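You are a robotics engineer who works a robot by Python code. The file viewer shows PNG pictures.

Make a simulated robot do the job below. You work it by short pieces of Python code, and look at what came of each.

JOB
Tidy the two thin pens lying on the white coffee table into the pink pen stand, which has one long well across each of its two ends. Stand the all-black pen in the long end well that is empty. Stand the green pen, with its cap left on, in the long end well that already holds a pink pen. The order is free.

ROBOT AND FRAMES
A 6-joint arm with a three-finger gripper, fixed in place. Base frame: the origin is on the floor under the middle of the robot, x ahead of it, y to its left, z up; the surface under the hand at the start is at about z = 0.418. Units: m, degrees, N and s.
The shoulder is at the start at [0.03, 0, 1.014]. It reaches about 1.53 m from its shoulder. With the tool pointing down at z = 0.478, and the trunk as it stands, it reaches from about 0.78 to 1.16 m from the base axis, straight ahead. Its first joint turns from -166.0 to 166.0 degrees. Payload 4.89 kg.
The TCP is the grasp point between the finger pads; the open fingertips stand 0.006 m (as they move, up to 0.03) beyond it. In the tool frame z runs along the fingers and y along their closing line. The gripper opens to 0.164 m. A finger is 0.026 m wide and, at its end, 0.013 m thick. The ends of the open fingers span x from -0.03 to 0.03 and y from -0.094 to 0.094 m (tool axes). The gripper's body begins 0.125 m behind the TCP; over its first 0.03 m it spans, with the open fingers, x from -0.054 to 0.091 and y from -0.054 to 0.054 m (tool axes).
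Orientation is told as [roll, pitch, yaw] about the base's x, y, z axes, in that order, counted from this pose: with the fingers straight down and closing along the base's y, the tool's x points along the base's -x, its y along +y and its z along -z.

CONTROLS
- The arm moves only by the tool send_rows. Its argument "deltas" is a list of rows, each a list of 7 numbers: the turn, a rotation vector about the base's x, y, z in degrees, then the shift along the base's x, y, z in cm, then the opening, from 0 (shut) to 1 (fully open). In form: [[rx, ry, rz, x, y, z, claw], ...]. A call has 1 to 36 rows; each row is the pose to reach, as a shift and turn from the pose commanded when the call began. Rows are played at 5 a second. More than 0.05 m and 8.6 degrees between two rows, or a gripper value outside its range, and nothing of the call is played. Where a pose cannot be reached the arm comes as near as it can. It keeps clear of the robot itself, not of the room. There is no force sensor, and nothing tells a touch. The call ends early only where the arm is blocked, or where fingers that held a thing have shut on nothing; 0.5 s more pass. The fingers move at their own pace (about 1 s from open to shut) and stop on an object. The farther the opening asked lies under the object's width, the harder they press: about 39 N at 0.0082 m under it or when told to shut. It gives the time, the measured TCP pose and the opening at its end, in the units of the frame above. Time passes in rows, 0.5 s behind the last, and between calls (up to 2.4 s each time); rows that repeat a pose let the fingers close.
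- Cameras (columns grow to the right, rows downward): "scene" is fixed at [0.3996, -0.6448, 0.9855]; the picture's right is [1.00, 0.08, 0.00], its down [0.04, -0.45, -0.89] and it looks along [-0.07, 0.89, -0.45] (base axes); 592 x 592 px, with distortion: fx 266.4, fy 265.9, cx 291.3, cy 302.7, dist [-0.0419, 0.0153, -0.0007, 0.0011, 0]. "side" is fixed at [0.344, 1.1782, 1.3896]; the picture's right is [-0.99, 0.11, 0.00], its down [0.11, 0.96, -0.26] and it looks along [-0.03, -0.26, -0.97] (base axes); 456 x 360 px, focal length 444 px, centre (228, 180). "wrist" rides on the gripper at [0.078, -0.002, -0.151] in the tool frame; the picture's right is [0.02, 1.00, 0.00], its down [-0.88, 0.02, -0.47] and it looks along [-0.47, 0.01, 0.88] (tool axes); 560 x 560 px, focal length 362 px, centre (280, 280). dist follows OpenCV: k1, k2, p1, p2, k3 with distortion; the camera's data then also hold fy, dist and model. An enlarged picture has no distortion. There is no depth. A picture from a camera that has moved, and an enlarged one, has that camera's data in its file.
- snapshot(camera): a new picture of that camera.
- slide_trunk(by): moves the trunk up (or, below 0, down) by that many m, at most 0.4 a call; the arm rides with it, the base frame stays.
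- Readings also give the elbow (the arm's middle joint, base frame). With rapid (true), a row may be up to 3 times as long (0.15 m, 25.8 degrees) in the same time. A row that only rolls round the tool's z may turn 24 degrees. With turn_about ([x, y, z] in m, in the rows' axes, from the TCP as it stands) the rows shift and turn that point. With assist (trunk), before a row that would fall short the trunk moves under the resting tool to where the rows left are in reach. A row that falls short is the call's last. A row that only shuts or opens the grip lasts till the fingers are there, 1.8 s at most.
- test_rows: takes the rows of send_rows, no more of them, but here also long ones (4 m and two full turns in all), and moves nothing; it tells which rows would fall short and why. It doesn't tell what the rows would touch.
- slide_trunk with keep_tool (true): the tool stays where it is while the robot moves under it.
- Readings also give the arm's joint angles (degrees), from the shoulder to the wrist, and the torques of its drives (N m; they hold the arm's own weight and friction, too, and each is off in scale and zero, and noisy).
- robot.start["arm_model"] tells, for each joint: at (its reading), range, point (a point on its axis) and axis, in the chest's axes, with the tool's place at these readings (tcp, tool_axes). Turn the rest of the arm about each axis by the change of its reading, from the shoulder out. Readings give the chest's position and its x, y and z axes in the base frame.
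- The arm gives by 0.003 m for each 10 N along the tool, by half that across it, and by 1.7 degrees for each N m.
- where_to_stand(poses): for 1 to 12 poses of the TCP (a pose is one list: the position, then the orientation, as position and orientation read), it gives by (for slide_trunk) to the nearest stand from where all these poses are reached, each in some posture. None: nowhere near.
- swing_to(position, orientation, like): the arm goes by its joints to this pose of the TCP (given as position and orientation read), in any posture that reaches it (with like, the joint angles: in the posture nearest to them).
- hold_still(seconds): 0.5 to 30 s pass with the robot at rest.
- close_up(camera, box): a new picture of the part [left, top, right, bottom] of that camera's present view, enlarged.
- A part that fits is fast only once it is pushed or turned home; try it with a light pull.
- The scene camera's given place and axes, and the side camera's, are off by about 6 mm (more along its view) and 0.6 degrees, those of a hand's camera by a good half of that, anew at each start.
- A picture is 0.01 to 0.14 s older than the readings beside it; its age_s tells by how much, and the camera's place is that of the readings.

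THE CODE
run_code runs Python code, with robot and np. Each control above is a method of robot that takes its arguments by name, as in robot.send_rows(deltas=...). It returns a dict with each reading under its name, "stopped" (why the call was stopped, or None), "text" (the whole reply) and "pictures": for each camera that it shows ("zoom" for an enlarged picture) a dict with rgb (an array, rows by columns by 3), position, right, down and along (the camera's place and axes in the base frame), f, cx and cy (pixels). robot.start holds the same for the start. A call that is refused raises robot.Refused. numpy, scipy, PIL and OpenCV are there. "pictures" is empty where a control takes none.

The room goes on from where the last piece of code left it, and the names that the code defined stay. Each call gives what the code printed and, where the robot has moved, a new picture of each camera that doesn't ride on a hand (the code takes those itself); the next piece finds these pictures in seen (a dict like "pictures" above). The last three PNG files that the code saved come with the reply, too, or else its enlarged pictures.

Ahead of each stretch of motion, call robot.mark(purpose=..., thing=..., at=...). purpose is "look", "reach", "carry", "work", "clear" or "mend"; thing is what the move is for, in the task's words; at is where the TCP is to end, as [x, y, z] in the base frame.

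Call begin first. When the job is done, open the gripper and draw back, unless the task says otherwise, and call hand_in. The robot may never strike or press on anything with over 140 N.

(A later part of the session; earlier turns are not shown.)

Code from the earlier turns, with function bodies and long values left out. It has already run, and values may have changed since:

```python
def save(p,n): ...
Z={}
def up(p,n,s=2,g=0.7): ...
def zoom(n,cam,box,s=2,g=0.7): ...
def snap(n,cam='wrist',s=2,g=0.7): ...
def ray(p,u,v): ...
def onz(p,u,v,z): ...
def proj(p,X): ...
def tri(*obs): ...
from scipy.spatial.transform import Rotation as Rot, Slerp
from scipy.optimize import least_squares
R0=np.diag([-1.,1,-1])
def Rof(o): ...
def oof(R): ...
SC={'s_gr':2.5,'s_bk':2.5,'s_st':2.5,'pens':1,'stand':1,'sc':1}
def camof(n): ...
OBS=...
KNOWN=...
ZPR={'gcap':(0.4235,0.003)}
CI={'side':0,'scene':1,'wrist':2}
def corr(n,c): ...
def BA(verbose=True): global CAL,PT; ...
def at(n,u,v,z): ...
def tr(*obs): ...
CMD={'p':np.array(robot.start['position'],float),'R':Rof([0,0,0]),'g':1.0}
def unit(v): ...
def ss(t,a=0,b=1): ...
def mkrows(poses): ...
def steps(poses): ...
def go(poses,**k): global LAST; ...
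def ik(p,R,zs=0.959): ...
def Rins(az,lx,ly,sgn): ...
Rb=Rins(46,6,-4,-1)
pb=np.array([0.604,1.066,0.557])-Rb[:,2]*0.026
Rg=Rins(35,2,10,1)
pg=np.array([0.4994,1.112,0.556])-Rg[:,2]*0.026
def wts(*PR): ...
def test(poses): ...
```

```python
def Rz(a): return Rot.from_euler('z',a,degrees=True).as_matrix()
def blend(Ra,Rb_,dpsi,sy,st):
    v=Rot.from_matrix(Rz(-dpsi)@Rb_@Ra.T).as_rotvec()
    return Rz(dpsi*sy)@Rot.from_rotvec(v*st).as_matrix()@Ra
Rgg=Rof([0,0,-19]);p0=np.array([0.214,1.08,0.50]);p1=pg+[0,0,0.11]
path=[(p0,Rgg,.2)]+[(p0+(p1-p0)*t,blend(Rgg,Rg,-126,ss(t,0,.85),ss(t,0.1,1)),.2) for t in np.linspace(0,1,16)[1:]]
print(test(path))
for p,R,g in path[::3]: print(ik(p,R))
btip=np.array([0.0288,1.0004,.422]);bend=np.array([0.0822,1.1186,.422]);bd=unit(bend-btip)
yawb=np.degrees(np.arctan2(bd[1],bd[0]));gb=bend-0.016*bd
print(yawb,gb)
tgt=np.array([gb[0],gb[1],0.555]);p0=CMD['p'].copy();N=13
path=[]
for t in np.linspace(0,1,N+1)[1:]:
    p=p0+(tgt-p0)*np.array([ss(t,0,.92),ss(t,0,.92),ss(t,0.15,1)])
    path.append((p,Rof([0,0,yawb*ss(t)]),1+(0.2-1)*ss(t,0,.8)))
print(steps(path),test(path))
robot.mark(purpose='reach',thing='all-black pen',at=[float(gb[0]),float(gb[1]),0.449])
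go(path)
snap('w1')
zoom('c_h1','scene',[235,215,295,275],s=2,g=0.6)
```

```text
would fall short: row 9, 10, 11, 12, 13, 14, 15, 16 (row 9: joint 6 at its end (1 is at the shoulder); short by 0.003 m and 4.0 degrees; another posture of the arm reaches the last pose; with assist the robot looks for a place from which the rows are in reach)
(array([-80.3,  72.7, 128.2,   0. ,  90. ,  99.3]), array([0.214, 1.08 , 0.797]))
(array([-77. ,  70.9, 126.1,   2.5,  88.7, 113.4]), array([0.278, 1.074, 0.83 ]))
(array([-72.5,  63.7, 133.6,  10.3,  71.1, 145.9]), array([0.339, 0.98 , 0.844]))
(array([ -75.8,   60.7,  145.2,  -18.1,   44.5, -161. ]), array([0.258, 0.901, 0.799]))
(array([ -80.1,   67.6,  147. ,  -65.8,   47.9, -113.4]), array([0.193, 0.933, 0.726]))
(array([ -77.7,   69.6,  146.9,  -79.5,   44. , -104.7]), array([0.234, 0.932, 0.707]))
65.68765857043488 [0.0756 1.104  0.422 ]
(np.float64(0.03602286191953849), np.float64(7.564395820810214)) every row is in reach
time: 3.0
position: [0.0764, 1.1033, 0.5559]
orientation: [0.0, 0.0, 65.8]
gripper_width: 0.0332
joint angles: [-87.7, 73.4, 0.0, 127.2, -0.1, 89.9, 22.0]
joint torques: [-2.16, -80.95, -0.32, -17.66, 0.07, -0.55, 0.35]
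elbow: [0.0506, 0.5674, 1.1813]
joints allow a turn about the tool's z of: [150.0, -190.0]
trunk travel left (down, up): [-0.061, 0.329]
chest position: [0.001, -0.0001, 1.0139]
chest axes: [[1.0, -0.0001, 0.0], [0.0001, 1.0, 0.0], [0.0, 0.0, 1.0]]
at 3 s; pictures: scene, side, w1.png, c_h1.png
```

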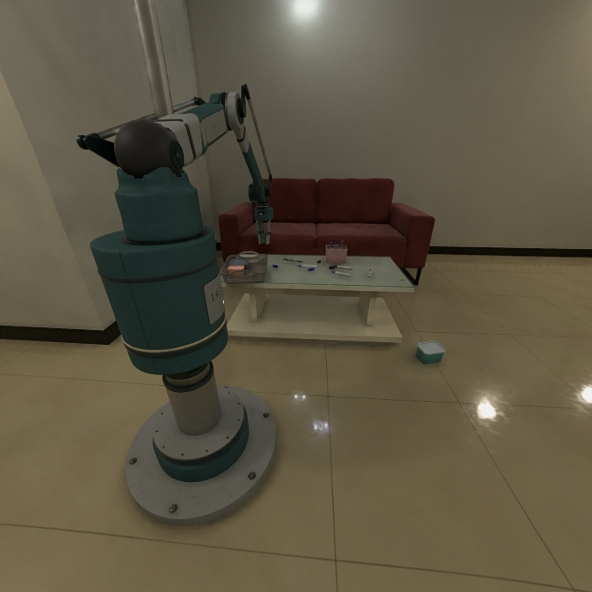

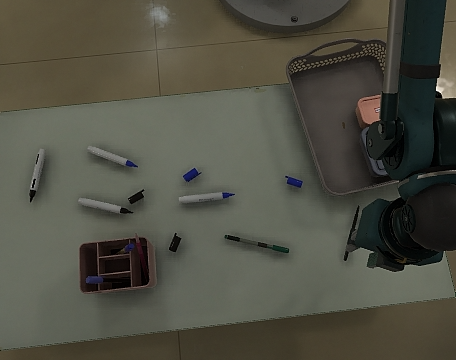

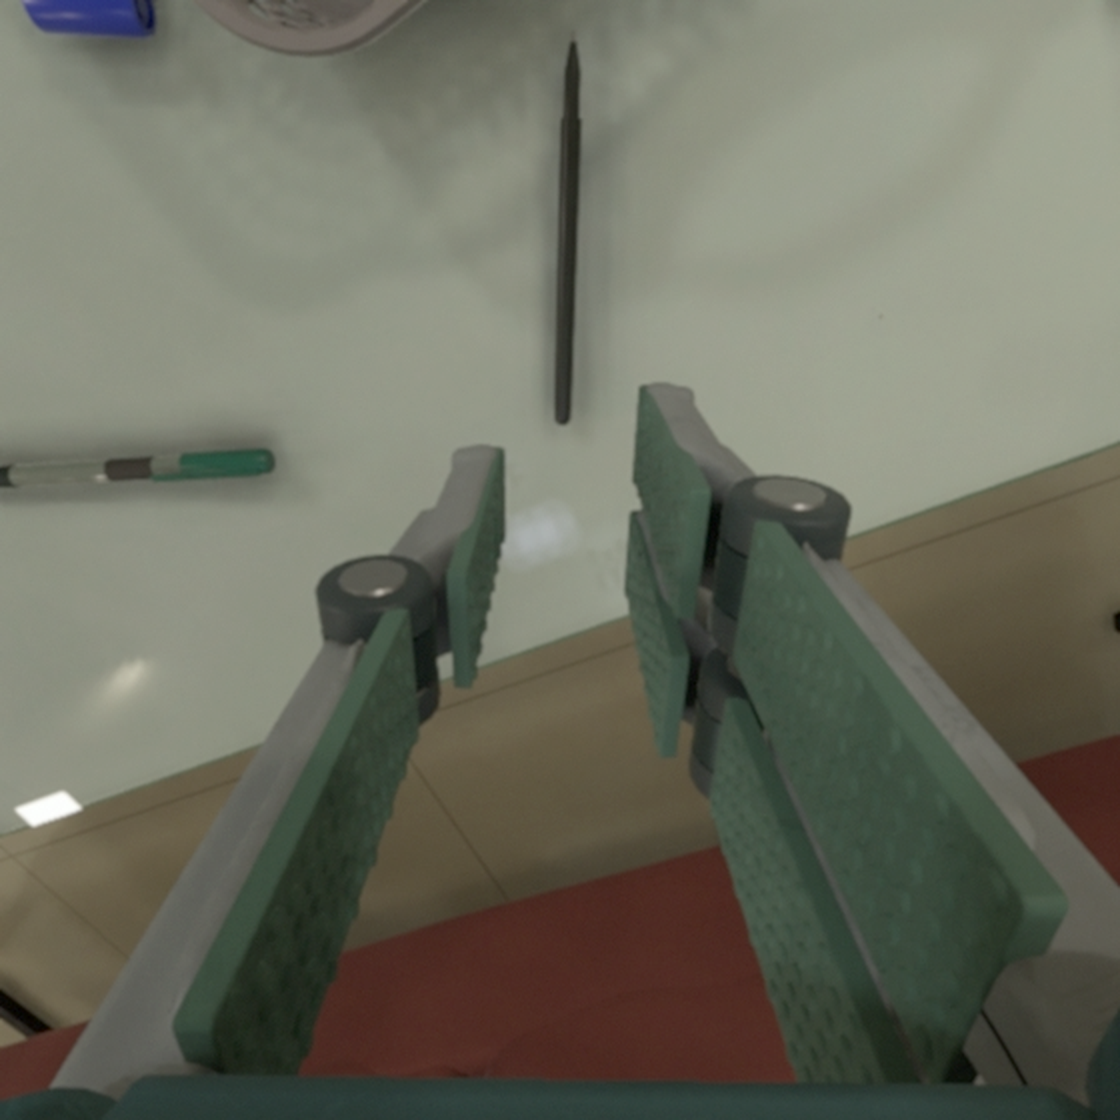

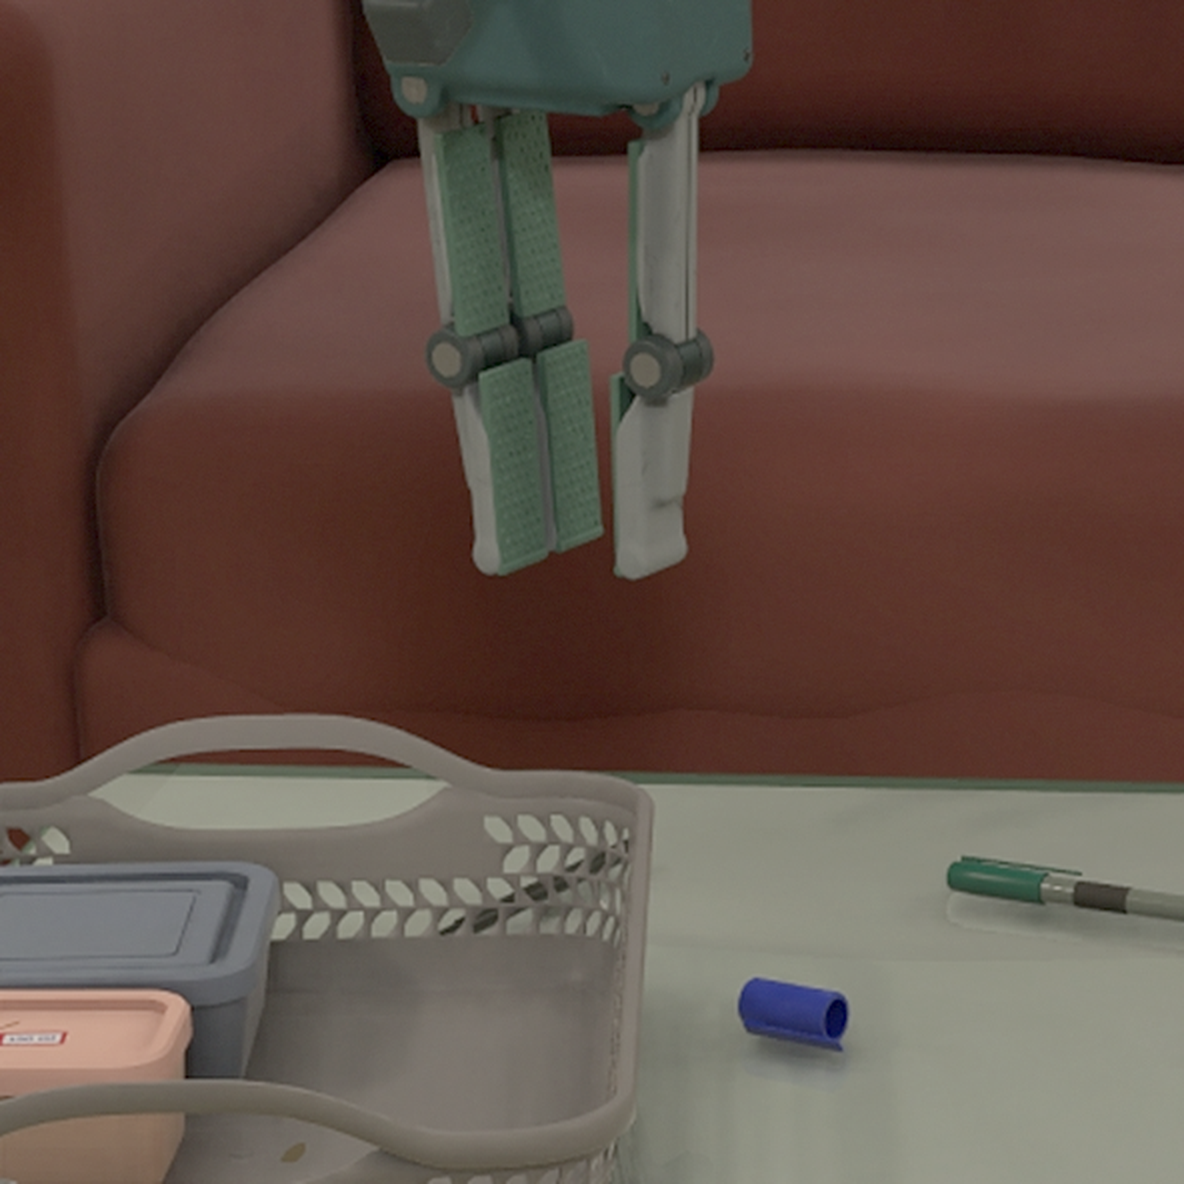

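```python
zoom('w1_a','wrist',[180,10,400,230])
zoom('w1_b','wrist',[0,160,150,310])
zoom('w1_c','wrist',[215,180,365,330])
R1=dict(LAST)
```

```text
at 3 s; pictures: w1_a.png, w1_b.png, w1_c.png
```

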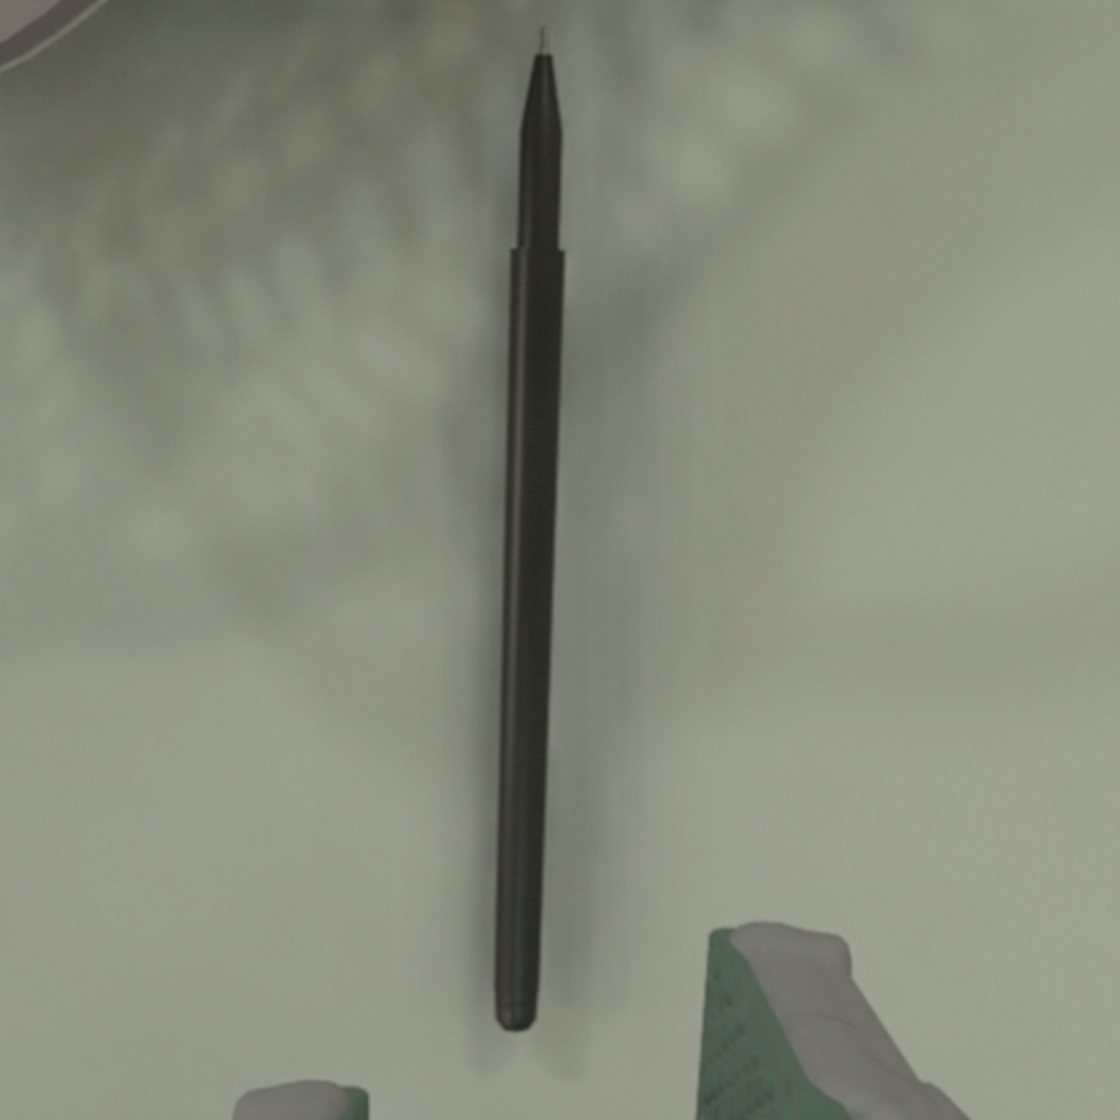

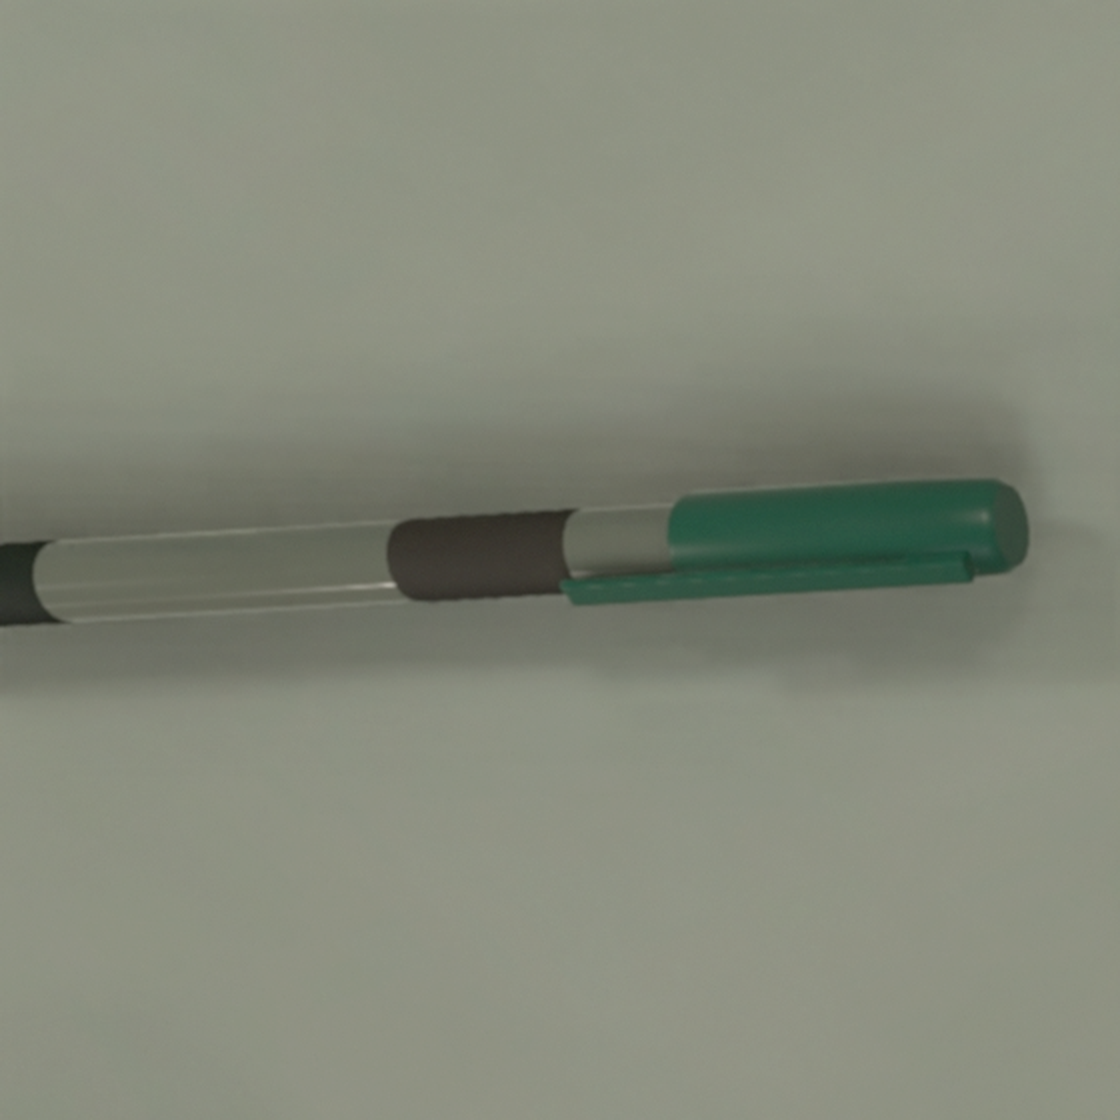

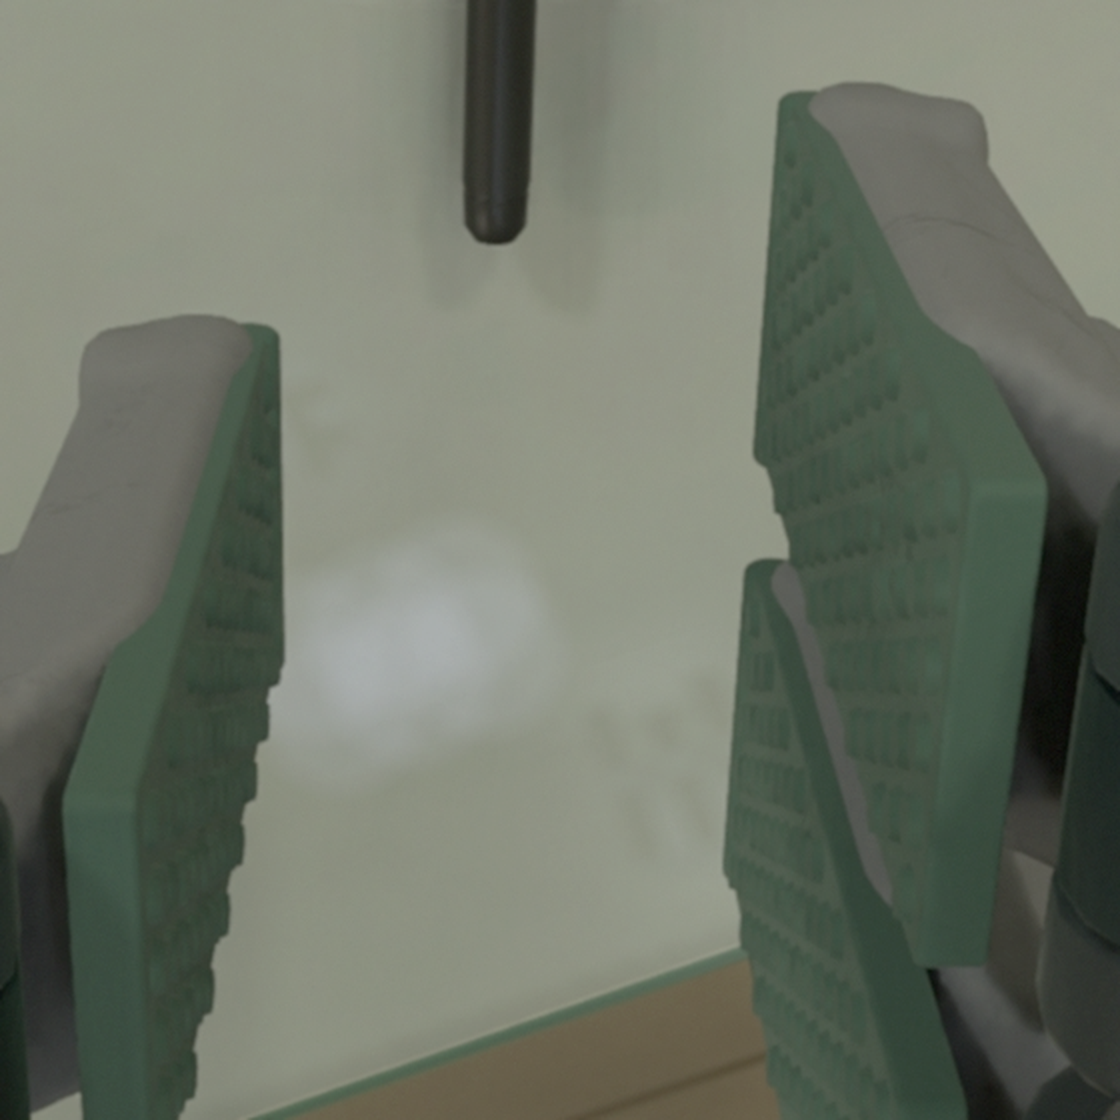

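```python
OBS['gcap']+= [('w1_b',1011,526),('c_h1',948,877)]
OBS['btip']=[('s_bk',676,38),('w1_a',544,55)]
OBS['bsh']=[('s_bk',642,170),('w1_a',538,250)]
OBS['bend']=[('s_bk',465,864),('w1_a',515,1027)]
OBS['gb1']=[('s_gr',583,449),('w1_b',412,560),('w0_gr',796,563)]
OBS['gb0']=[('s_gr',311,386),('w1_b',62,582),('w0_gr',695,712)]
ZPR['bsh']=(0.4218,0.002)
BA()
Rt=Rof(R1['orientation']);pt=np.array(R1['position'])
for o in ([('w1_c',780,95),('c_h1',505,574)],[('w1_c',724,880),('c_h1',603,535)],[('w1_c',279,328),('c_h1',616,575)]):
    X,e=tr(*o);print(Rt.T@(X-pt),e)
for q in ([.03,.0166,.03],[-.03,.0166,.03],[.013,-.0166,.03]):
    print(proj(corr('c_h1',CAL),pt+Rt@q)*2,proj(corr('w1_c',CAL),pt+Rt@q)*2)
```

```text
cost 11.590933190522431
[0.0009 0.0001 0.0056] [ 0.5564  0.0062 -0.216 ]
[-0.0021  0.0006  0.0002] [-0.1591 -0.2222  0.1162]
[-0.003   0.001  -0.0001] [-0.0673 -0.142  -0.1035]
gcap [0.1999 1.0804 0.4237] [0.0012 0.0011 0.0014]
gend [0.3339 1.0343 0.4224] [0.0016 0.0015 0.0017]
mtip [0.301  0.9441 0.4263] [0.0015 0.0014 0.0016]
b2 [0.5094 1.0522 0.5519] [0.002  0.0019 0.0019]
b1 [0.5925 1.1064 0.5516] [0.0023 0.0022 0.0023]
ptip [0.5037 1.0253 0.5345] [0.002  0.0019 0.0019]
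Af [0.5199 1.1239 0.5166] [0.0021 0.002  0.002 ]
Bf [0.5822 1.1242 0.5168] [0.0023 0.0022 0.0021]
Bn [0.582  1.0346 0.5171] [0.0023 0.0021 0.0021]
c1 [0.5803 1.0628 0.5168] [0.0022 0.0021 0.0021]
c2 [0.5801 1.0959 0.5169] [0.0022 0.0021 0.0021]
btip [0.0304 0.9982 0.4217] [0.001  0.0008 0.003 ]
bsh [0.0392 1.0173 0.4221] [0.001  0.0008 0.0017]
bend [0.083  1.1135 0.4216] [0.001  0.0009 0.0018]
gb1 [0.2639 1.0582 0.4232] [0.0014 0.0013 0.0016]
gb0 [0.3021 1.0447 0.4235] [0.0015 0.0014 0.0016]
[0.0312 0.0159 0.0296] [0.0006, 0.0006]
[-0.0299  0.0164  0.0301] [0.0001, 0.0001]
[ 0.014  -0.0178  0.0299] [0.0006, 0.0006]
[503.686  574.1991] [781.5711 117.1138]
[602.3081 534.685 ] [725.7192 882.7175]
[613.142  574.6757] [289.9138 347.6957]
at 3 s; pictures: none, as the robot has not moved
```

```python
bd=PT['bend']-PT['btip'];bd[2]=0;bd=unit(bd);yawb=np.degrees(np.arctan2(bd[1],bd[0]));gb=PT['bend']-0.017*bd
print(yawb,gb)
robot.mark(purpose='reach',thing='all-black pen',at=[float(gb[0]),float(gb[1]),0.4485])
r=robot.slide_trunk(by=-0.05);print(r['text'])
CMD['p']=CMD['p']+[0,0,-0.05]
zoom('w2_a','wrist',[170,0,420,250])
zoom('w2_b','wrist',[0,180,150,330])
zoom('c_h2','scene',[235,215,295,275],s=2,g=0.6)
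R2=r
```

```text
65.46093610739885 [0.0759 1.098  0.4216]
time: 4.2
position: [0.0754, 1.1038, 0.5061]
orientation: [-0.1, -0.1, 65.5]
gripper_width: 0.0332
joint angles: [-87.7, 73.4, 0.0, 127.3, -0.2, 89.9, 22.0]
joint torques: [0.13, -80.94, -0.64, -18.52, -0.13, -0.49, 0.5]
elbow: [0.0504, 0.5668, 1.1326]
trunk travel left (down, up): [-0.011, 0.379]
chest position: [0.0011, 0.0002, 0.9647]
chest axes: [[1.0, 0.0, 0.0], [0.0, 1.0, 0.0], [0.0, 0.0, 1.0]]
at 4 s; pictures: scene, side, w2_a.png, w2_b.png, c_h2.png
```

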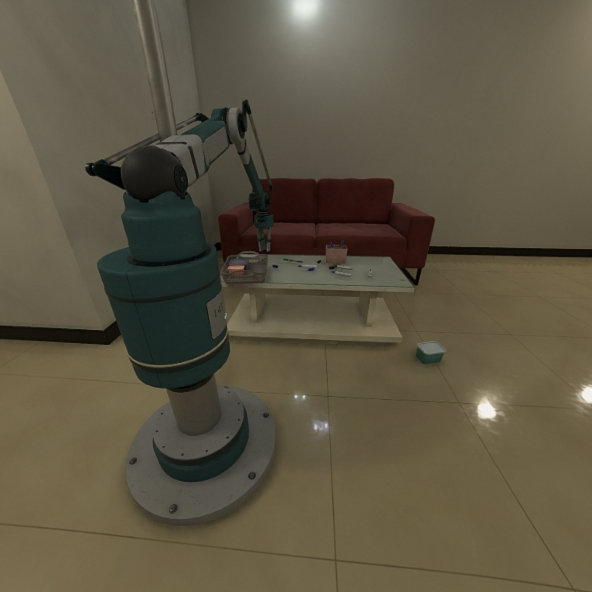

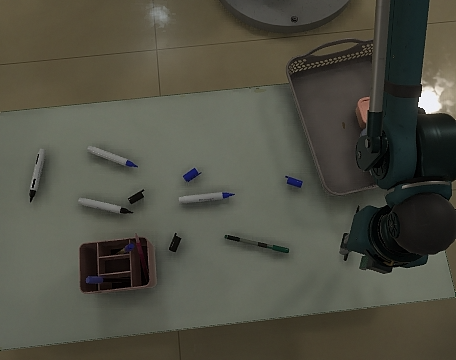

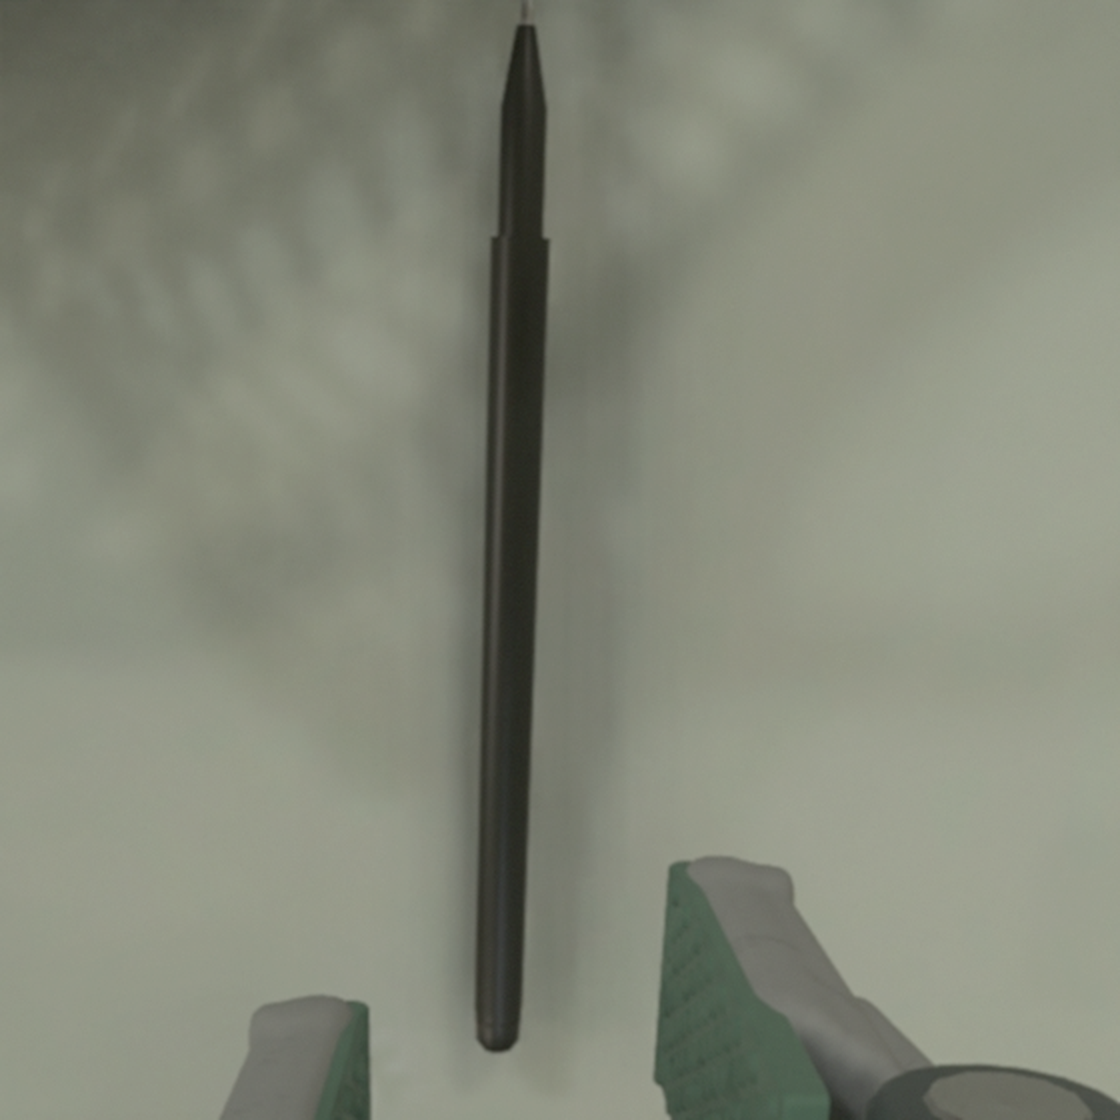

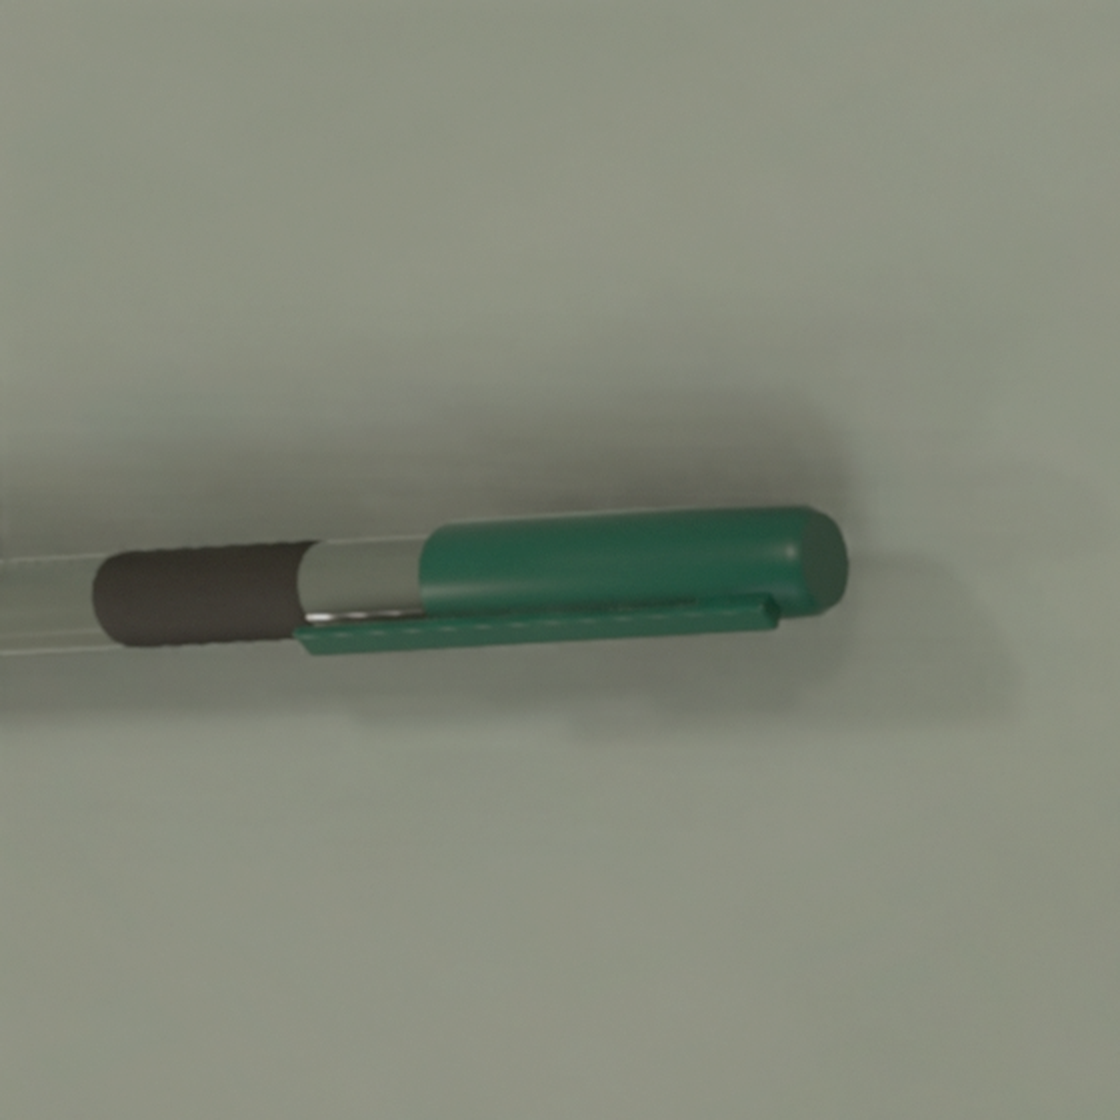

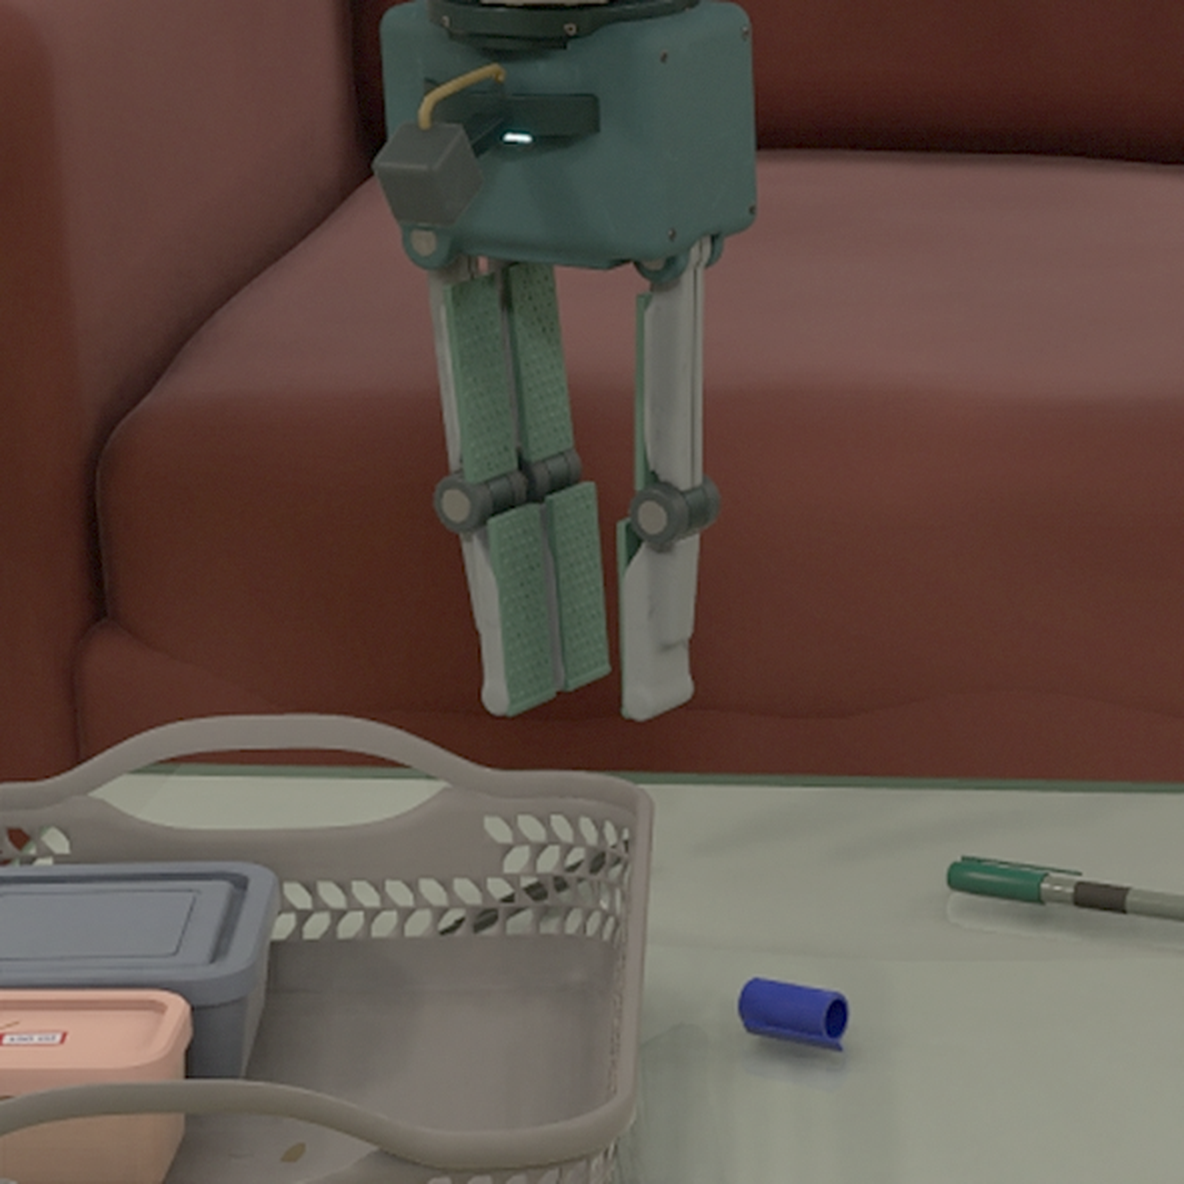

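```python
OBS['gcap']+=[('w2_b',826,561)];OBS['gb1']+=[('w2_b',126,599)]
OBS['btip']+=[('w2_a',526,25)];OBS['bsh']+=[('w2_a',521,238)];OBS['bend']+=[('w2_a',497,1047)]
def tw(r,q): return np.array(r['position'])+Rof(r['orientation'])@np.array(q)
KNOWN+=[(tw(R1,[.03,.0166,.03]),('c_h1',505,574),.001),(tw(R1,[-.03,.0166,.03]),('c_h1',603,535),.001),
(tw(R2,[.03,.0166,.03]),('c_h2',513,715),.001),(tw(R2,[-.03,.0166,.03]),('c_h2',611,672),.001),
(tw(R1,[.03,.0166,.03]),('w1_c',780,95),.001),(tw(R1,[-.03,.0166,.03]),('w1_c',724,880),.001),(tw(R1,[.013,-.0166,.03]),('w1_c',279,328),.001)]
BA()
bd=PT['bend']-PT['btip'];bd[2]=0;bd=unit(bd);yawb=np.degrees(np.arctan2(bd[1],bd[0]));gb=PT['bend']-0.017*bd
print(yawb,gb,CMD['p'])
```

```text
big gcap ('w2_b', 826, 561) [ 0.0004 -0.0014]
  big btip ('w2_a', 526, 25) [ 0.0007 -0.0009]
  big bsh ('w2_a', 521, 238) [ 0.0006 -0.001 ]
  big bend ('w1_a', 515, 1027) [-0.0005  0.0009]
  big gb1 ('w1_b', 412, 560) [-0.0003  0.0009]
  big gb1 ('w2_b', 126, 599) [ 0.001  -0.0011]
  big gb0 ('w0_gr', 695, 712) [ 0.0002 -0.0008]
cost 48.58541493533735
[0.002  0.0008 0.005 ] [ 0.5374 -0.0858 -0.3163]
[-0.0002 -0.0005 -0.0007] [-0.1753 -0.2376 -0.1421]
[-0.0022  0.     -0.0002] [-0.2827 -0.1695 -0.2663]
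gcap [0.2002 1.0812 0.4242] [0.0007 0.0009 0.0009]
gend [0.3342 1.0354 0.4232] [0.001  0.0012 0.0012]
mtip [0.3016 0.9452 0.4271] [0.001  0.0011 0.0012]
b2 [0.5093 1.0538 0.5534] [0.0013 0.0017 0.0015]
b1 [0.5921 1.1081 0.5534] [0.0015 0.0019 0.0019]
ptip [0.5037 1.0269 0.5361] [0.0013 0.0016 0.0015]
Af [0.5198 1.1254 0.5181] [0.0014 0.0017 0.0015]
Bf [0.5819 1.1259 0.5186] [0.0015 0.0019 0.0017]
Bn [0.5819 1.0363 0.519 ] [0.0016 0.0019 0.0017]
c1 [0.5802 1.0645 0.5186] [0.0015 0.0019 0.0017]
c2 [0.5799 1.0976 0.5187] [0.0015 0.0019 0.0017]
btip [0.0312 0.9989 0.4227] [0.0008 0.0007 0.003 ]
bsh [0.0397 1.0179 0.4225] [0.0006 0.0006 0.0017]
bend [0.0834 1.1141 0.4226] [0.0006 0.0007 0.0015]
gb1 [0.2642 1.0592 0.4243] [0.0009 0.001  0.0012]
gb0 [0.3023 1.0457 0.4237] [0.0009 0.0011 0.0012]
65.62771603665098 [0.0763 1.0986 0.4226] [0.0756 1.104  0.505 ]
at 4 s; pictures: none, as the robot has not moved
```

```python
def line(p1,R1_,g1,N,gt=(0,1)):
    p0,Ra,g0=CMD['p'].copy(),CMD['R'].copy(),CMD['g'];v=Rot.from_matrix(R1_@Ra.T).as_rotvec()
    return [(p0+(np.array(p1)-p0)*ss(t),Rot.from_rotvec(v*ss(t)).as_matrix()@Ra,g0+(g1-g0)*ss(t,*gt)) for t in np.linspace(0,1,N+1)[1:]]
Rbg=Rof([0,0,yawb]);pgb=np.array([gb[0],gb[1],0.4479])
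path=line(pgb,Rbg,0.16,5)+[(pgb,Rbg,0.0)]
go(path)
R3=LAST
snap('w3')
zoom('w3_c','wrist',[225,160,345,280])
```

```text
time: 6.1
position: [0.0758, 1.0973, 0.4486]
orientation: [-0.1, -0.2, 65.5]
gripper_width: 0.0078
joint angles: [-87.6, 77.2, 0.0, 129.9, -0.2, 89.9, 22.0]
joint torques: [-1.08, -79.1, -1.23, -16.38, 0.02, -0.36, 0.3]
elbow: [0.0543, 0.5758, 1.096]
joints allow a turn about the tool's z of: [150.0, -190.0]
trunk travel left (down, up): [-0.011, 0.379]
chest position: [0.0011, 0.0002, 0.9646]
chest axes: [[1.0, 0.0, 0.0], [0.0, 1.0, 0.0], [0.0, 0.0, 1.0]]
at 6 s; pictures: scene, side, w3.png, w3_c.png
```

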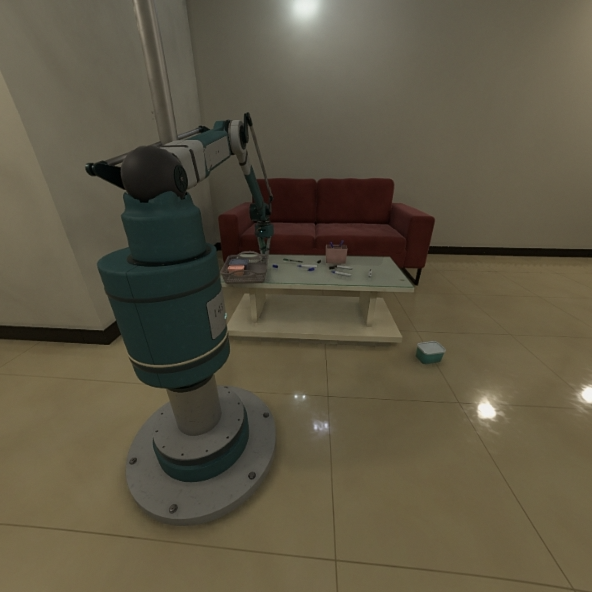

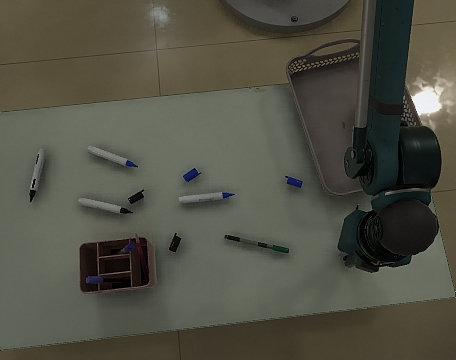

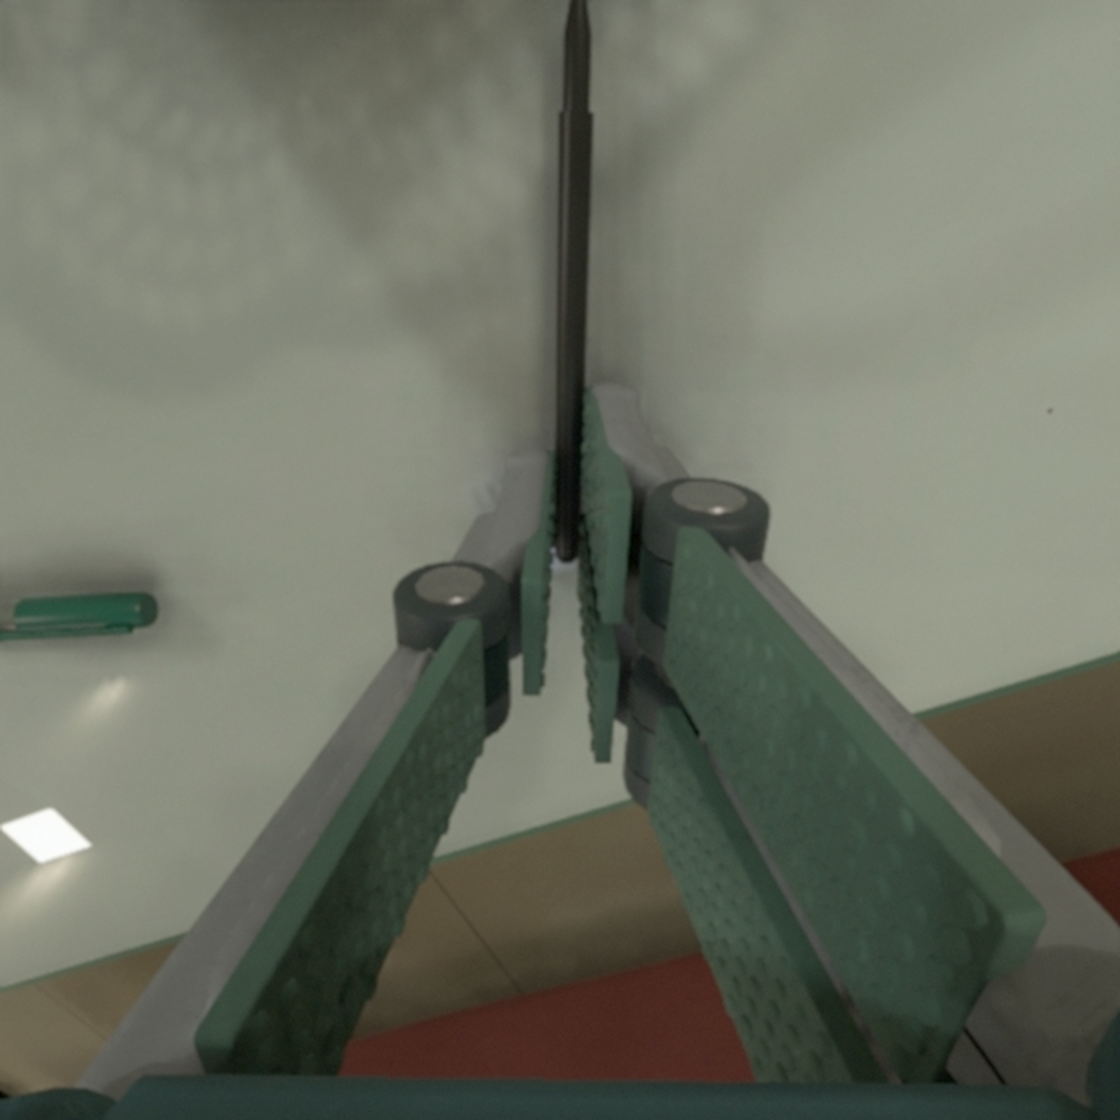

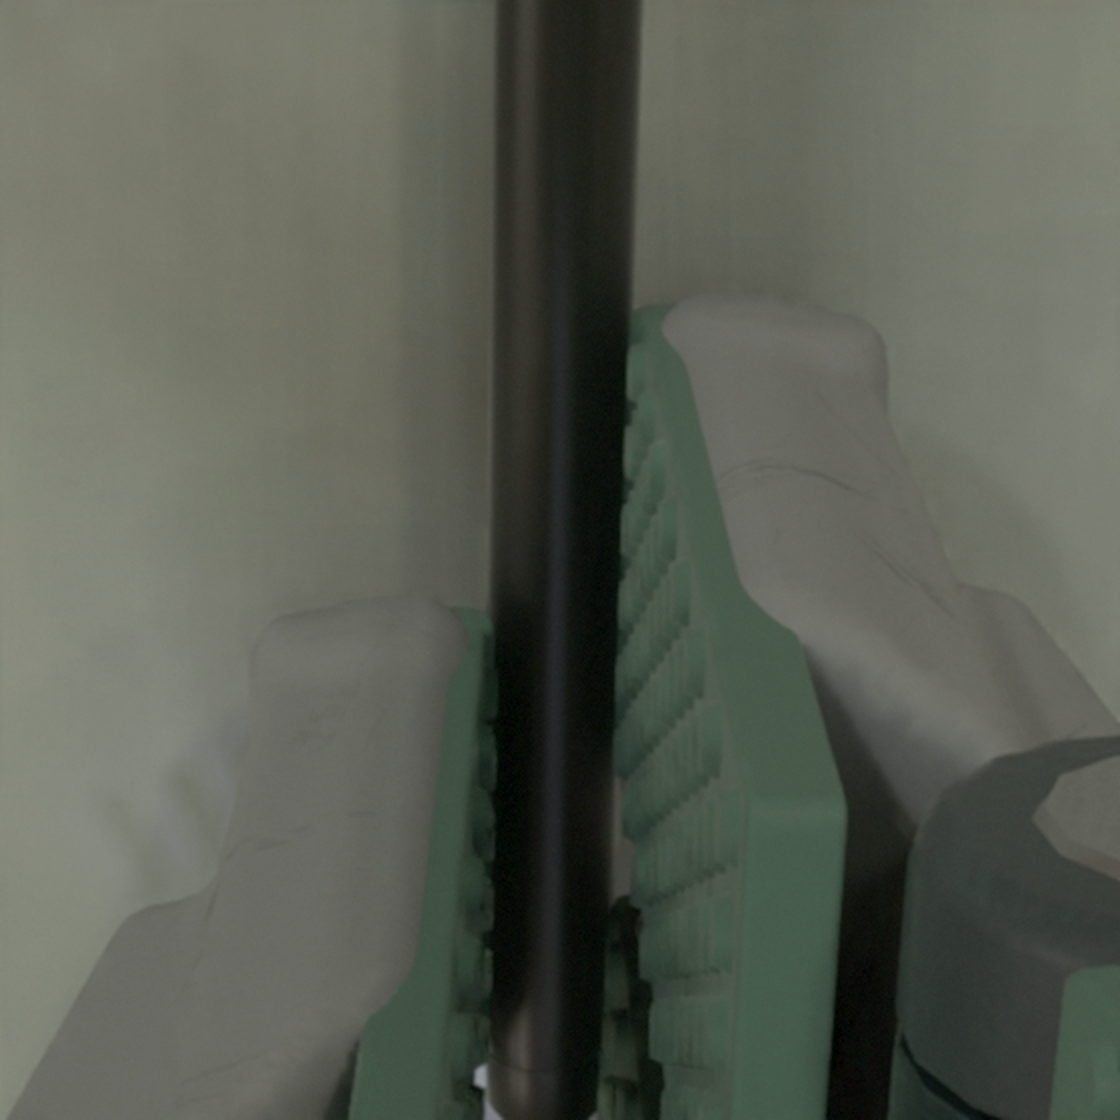

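```python
Rb=Rins(52,6,-4,-1); pb=np.array([0.604,1.066,0.557])-Rb[:,2]*0.026
ub=-Rb[:,0]; hb=pb+ub*0.10
def bez(P,t):
    P=[np.array(x,float) for x in P]
    while len(P)>1: P=[a+(b-a)*t for a,b in zip(P[:-1],P[1:])]
    return P[0]
def trap(t,a=0,b=1,k=0.3):
    t=float(np.clip((t-a)/(b-a),0,1));v=1/(1-k)
    return v*t*t/(2*k) if t<k else (1-v*(1-t)**2/(2*k) if t>1-k else v*(t-k/2))
p0=CMD['p'].copy();Ra=CMD['R'];v=Rot.from_matrix(Rb@Ra.T).as_rotvec();N=23
path=[(bez([p0,p0+[0,0.01,0.17],hb+[-0.17,0,0.10],hb],trap(t)),Rot.from_rotvec(v*trap(t,0.15,1)).as_matrix()@Ra,0) for t in np.linspace(0,1,N+1)[1:]]
for p,R,g in path: print(p.round(3),'tip',(p+R@[.111,0,.026]).round(3),'cam',(p+R@[.1,0,-.16]).round(3),ik(p,R,.9646)[0])
print(steps(path),test(path+[(pb,Rb,0)]))
```

```text
[0.076 1.099 0.45 ] tip [0.031 0.998 0.424] cam [0.035 1.008 0.61 ] [-87.6  77.2 129.6   0.   90.   22. ]
[0.077 1.099 0.457] tip [0.031 0.998 0.431] cam [0.035 1.008 0.617] [-87.6  76.7 129.3   0.   90.   21.9]
[0.078 1.099 0.468] tip [0.032 0.998 0.442] cam [0.037 1.008 0.628] [-87.5  75.9 128.9   0.   90.   21.9]
[0.082 1.1   0.484] tip [0.036 0.999 0.458] cam [0.04  1.008 0.644] [-87.3  74.6 128.5  -0.1  89.8  21.7]
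[0.089 1.099 0.504] tip [0.043 0.999 0.475] cam [0.046 1.005 0.661] [-87.1  72.7 128.5  -0.6  88.8  21.7]
[0.102 1.098 0.527] tip [0.056 0.999 0.494] cam [0.055 0.998 0.681] [-86.7  70.  128.9  -1.5  86.7  21.7]
[0.122 1.095 0.554] tip [0.076 0.999 0.514] cam [0.07  0.988 0.7  ] [-86.   66.8 129.7  -2.9  83.6  21.8]
[0.149 1.091 0.58 ] tip [0.103 0.999 0.532] cam [0.09  0.975 0.716] [-85.   63.4 131.   -4.7  79.4  22. ]
[0.18  1.087 0.604] tip [0.135 0.999 0.546] cam [0.113 0.96  0.727] [-83.9  60.1 132.8  -6.9  74.2  22.4]
[0.215 1.081 0.626] tip [0.172 1.001 0.557] cam [0.139 0.945 0.732] [-82.7  57.3 135.   -9.5  68.1  23.3]
[0.254 1.075 0.645] tip [0.212 1.004 0.566] cam [0.17  0.931 0.733] [-81.1  55.1 137.3 -12.1  62.   24.2]
[0.294 1.069 0.661] tip [0.256 1.007 0.574] cam [0.203 0.919 0.729] [-79.3  53.7 139.6 -14.6  55.8  25.2]
[0.337 1.063 0.674] tip [0.302 1.011 0.579] cam [0.239 0.909 0.722] [-77.4  53.1 141.9 -17.2  49.5  26.4]
[0.38  1.057 0.683] tip [0.349 1.016 0.582] cam [0.277 0.901 0.71 ] [-75.3  53.3 144.3 -19.9  43.2  28. ]
[0.423 1.052 0.689] tip [0.397 1.021 0.582] cam [0.316 0.896 0.694] [-73.1  54.4 146.6 -22.9  36.8  30.2]
[0.465 1.047 0.69 ] tip [0.445 1.028 0.579] cam [0.356 0.894 0.674] [-70.9  56.3 148.9 -26.7  30.5  33.5]
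[0.504 1.043 0.687] tip [0.489 1.036 0.574] cam [0.392 0.896 0.65 ] [-68.9  59.  151.  -32.4  24.4  38.9]
[0.535 1.041 0.681] tip [0.526 1.045 0.568] cam [0.423 0.9   0.625] [-67.3  62.2 152.7 -41.3  19.3  47.9]
[0.559 1.04  0.674] tip [0.555 1.052 0.561] cam [0.448 0.905 0.602] [-66.2  65.1 153.9 -52.9  15.7  59.6]
[0.577 1.039 0.667] tip [0.576 1.058 0.555] cam [0.466 0.911 0.584] [-65.3  67.7 154.5 -65.8  13.5  72.7]
[0.589 1.039 0.662] tip [0.591 1.063 0.55 ] cam [0.479 0.915 0.57 ] [-64.8  69.6 154.9 -77.3  12.6  84.4]
[0.596 1.039 0.658] tip [0.6   1.066 0.547] cam [0.487 0.918 0.562] [-64.5  70.8 155.  -84.9  12.3  92.1]
[0.598 1.039 0.656] tip [0.603 1.067 0.546] cam [0.49  0.919 0.559] [-64.4  71.2 155.  -87.5  12.3  94.7]
(np.float64(0.04460872940154398), np.float64(6.673829327548949)) every row is in reach
at 6 s; pictures: scene, side
```

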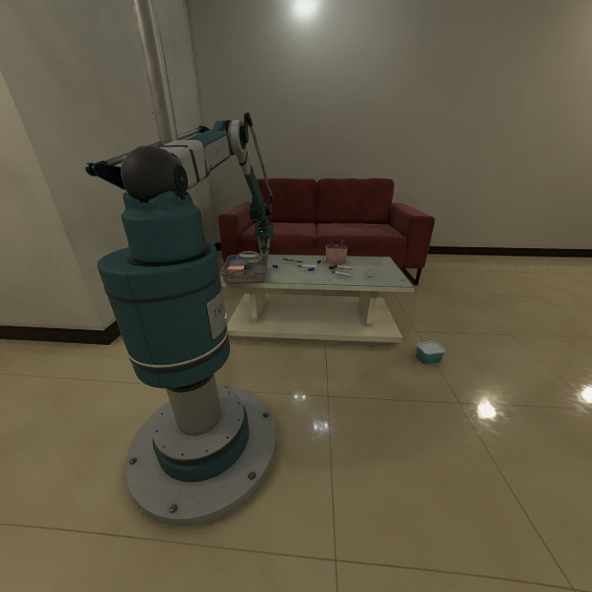

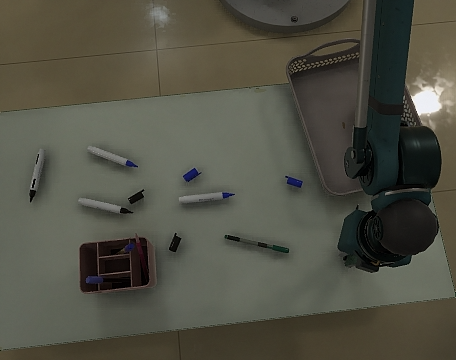

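```python
N=24
path=[(bez([p0,p0+[0,0.04,0.18],hb+[-0.11,0,0.13],hb],trap(t)),Rot.from_rotvec(v*trap(t,0.15,1)).as_matrix()@Ra,0) for t in np.linspace(0,1,N+1)[1:]]
tips=np.array([p+R@[.111,0,.026] for p,R,g in path]);print(tips[3:9],tips[16:21],steps(path))
assert steps(path)[0]<0.05
robot.mark(purpose='carry',thing='all-black pen to the empty long end well',at=[float(x) for x in pb])
go(path);R4=LAST
snap('w4',s=1.5)
zoom('s_4','side',[40,205,165,305],s=2.5,g=0.55);SC['s_4']=2.5
zoom('c_4','scene',[305,210,365,270])
```

```text
[[0.0357 1.0037 0.4571]
 [0.0428 1.0063 0.4748]
 [0.0553 1.0086 0.4943]
 [0.075  1.0104 0.5151]
 [0.1023 1.0114 0.5353]
 [0.1349 1.0121 0.5521]] [[0.4817 1.0333 0.5908]
 [0.5185 1.0401 0.583 ]
 [0.5475 1.0473 0.5742]
 [0.5693 1.0538 0.5655]
 [0.5848 1.0592 0.5576]] (np.float64(0.04526896446782558), np.float64(6.395753105567757))
time: 11.4
position: [0.5982, 1.0379, 0.6563]
orientation: [86.2, -82.6, -34.0]
gripper_width: 0.0001
joint angles: [-64.3, 71.2, 0.0, 155.1, -87.7, 12.2, 95.2]
joint torques: [-0.42, -71.54, -1.51, -13.67, -0.36, -0.64, 0.26]
elbow: [0.2743, 0.5061, 1.1574]
joints allow a turn about the tool's z of: [80.0, -270.0]
trunk travel left (down, up): [-0.011, 0.379]
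chest position: [0.0012, 0.0003, 0.9646]
chest axes: [[1.0, 0.0, -0.0001], [0.0, 1.0, -0.0001], [0.0001, 0.0001, 1.0]]
at 12 s; pictures: scene, side, w4.png, s_4.png, c_4.png
```

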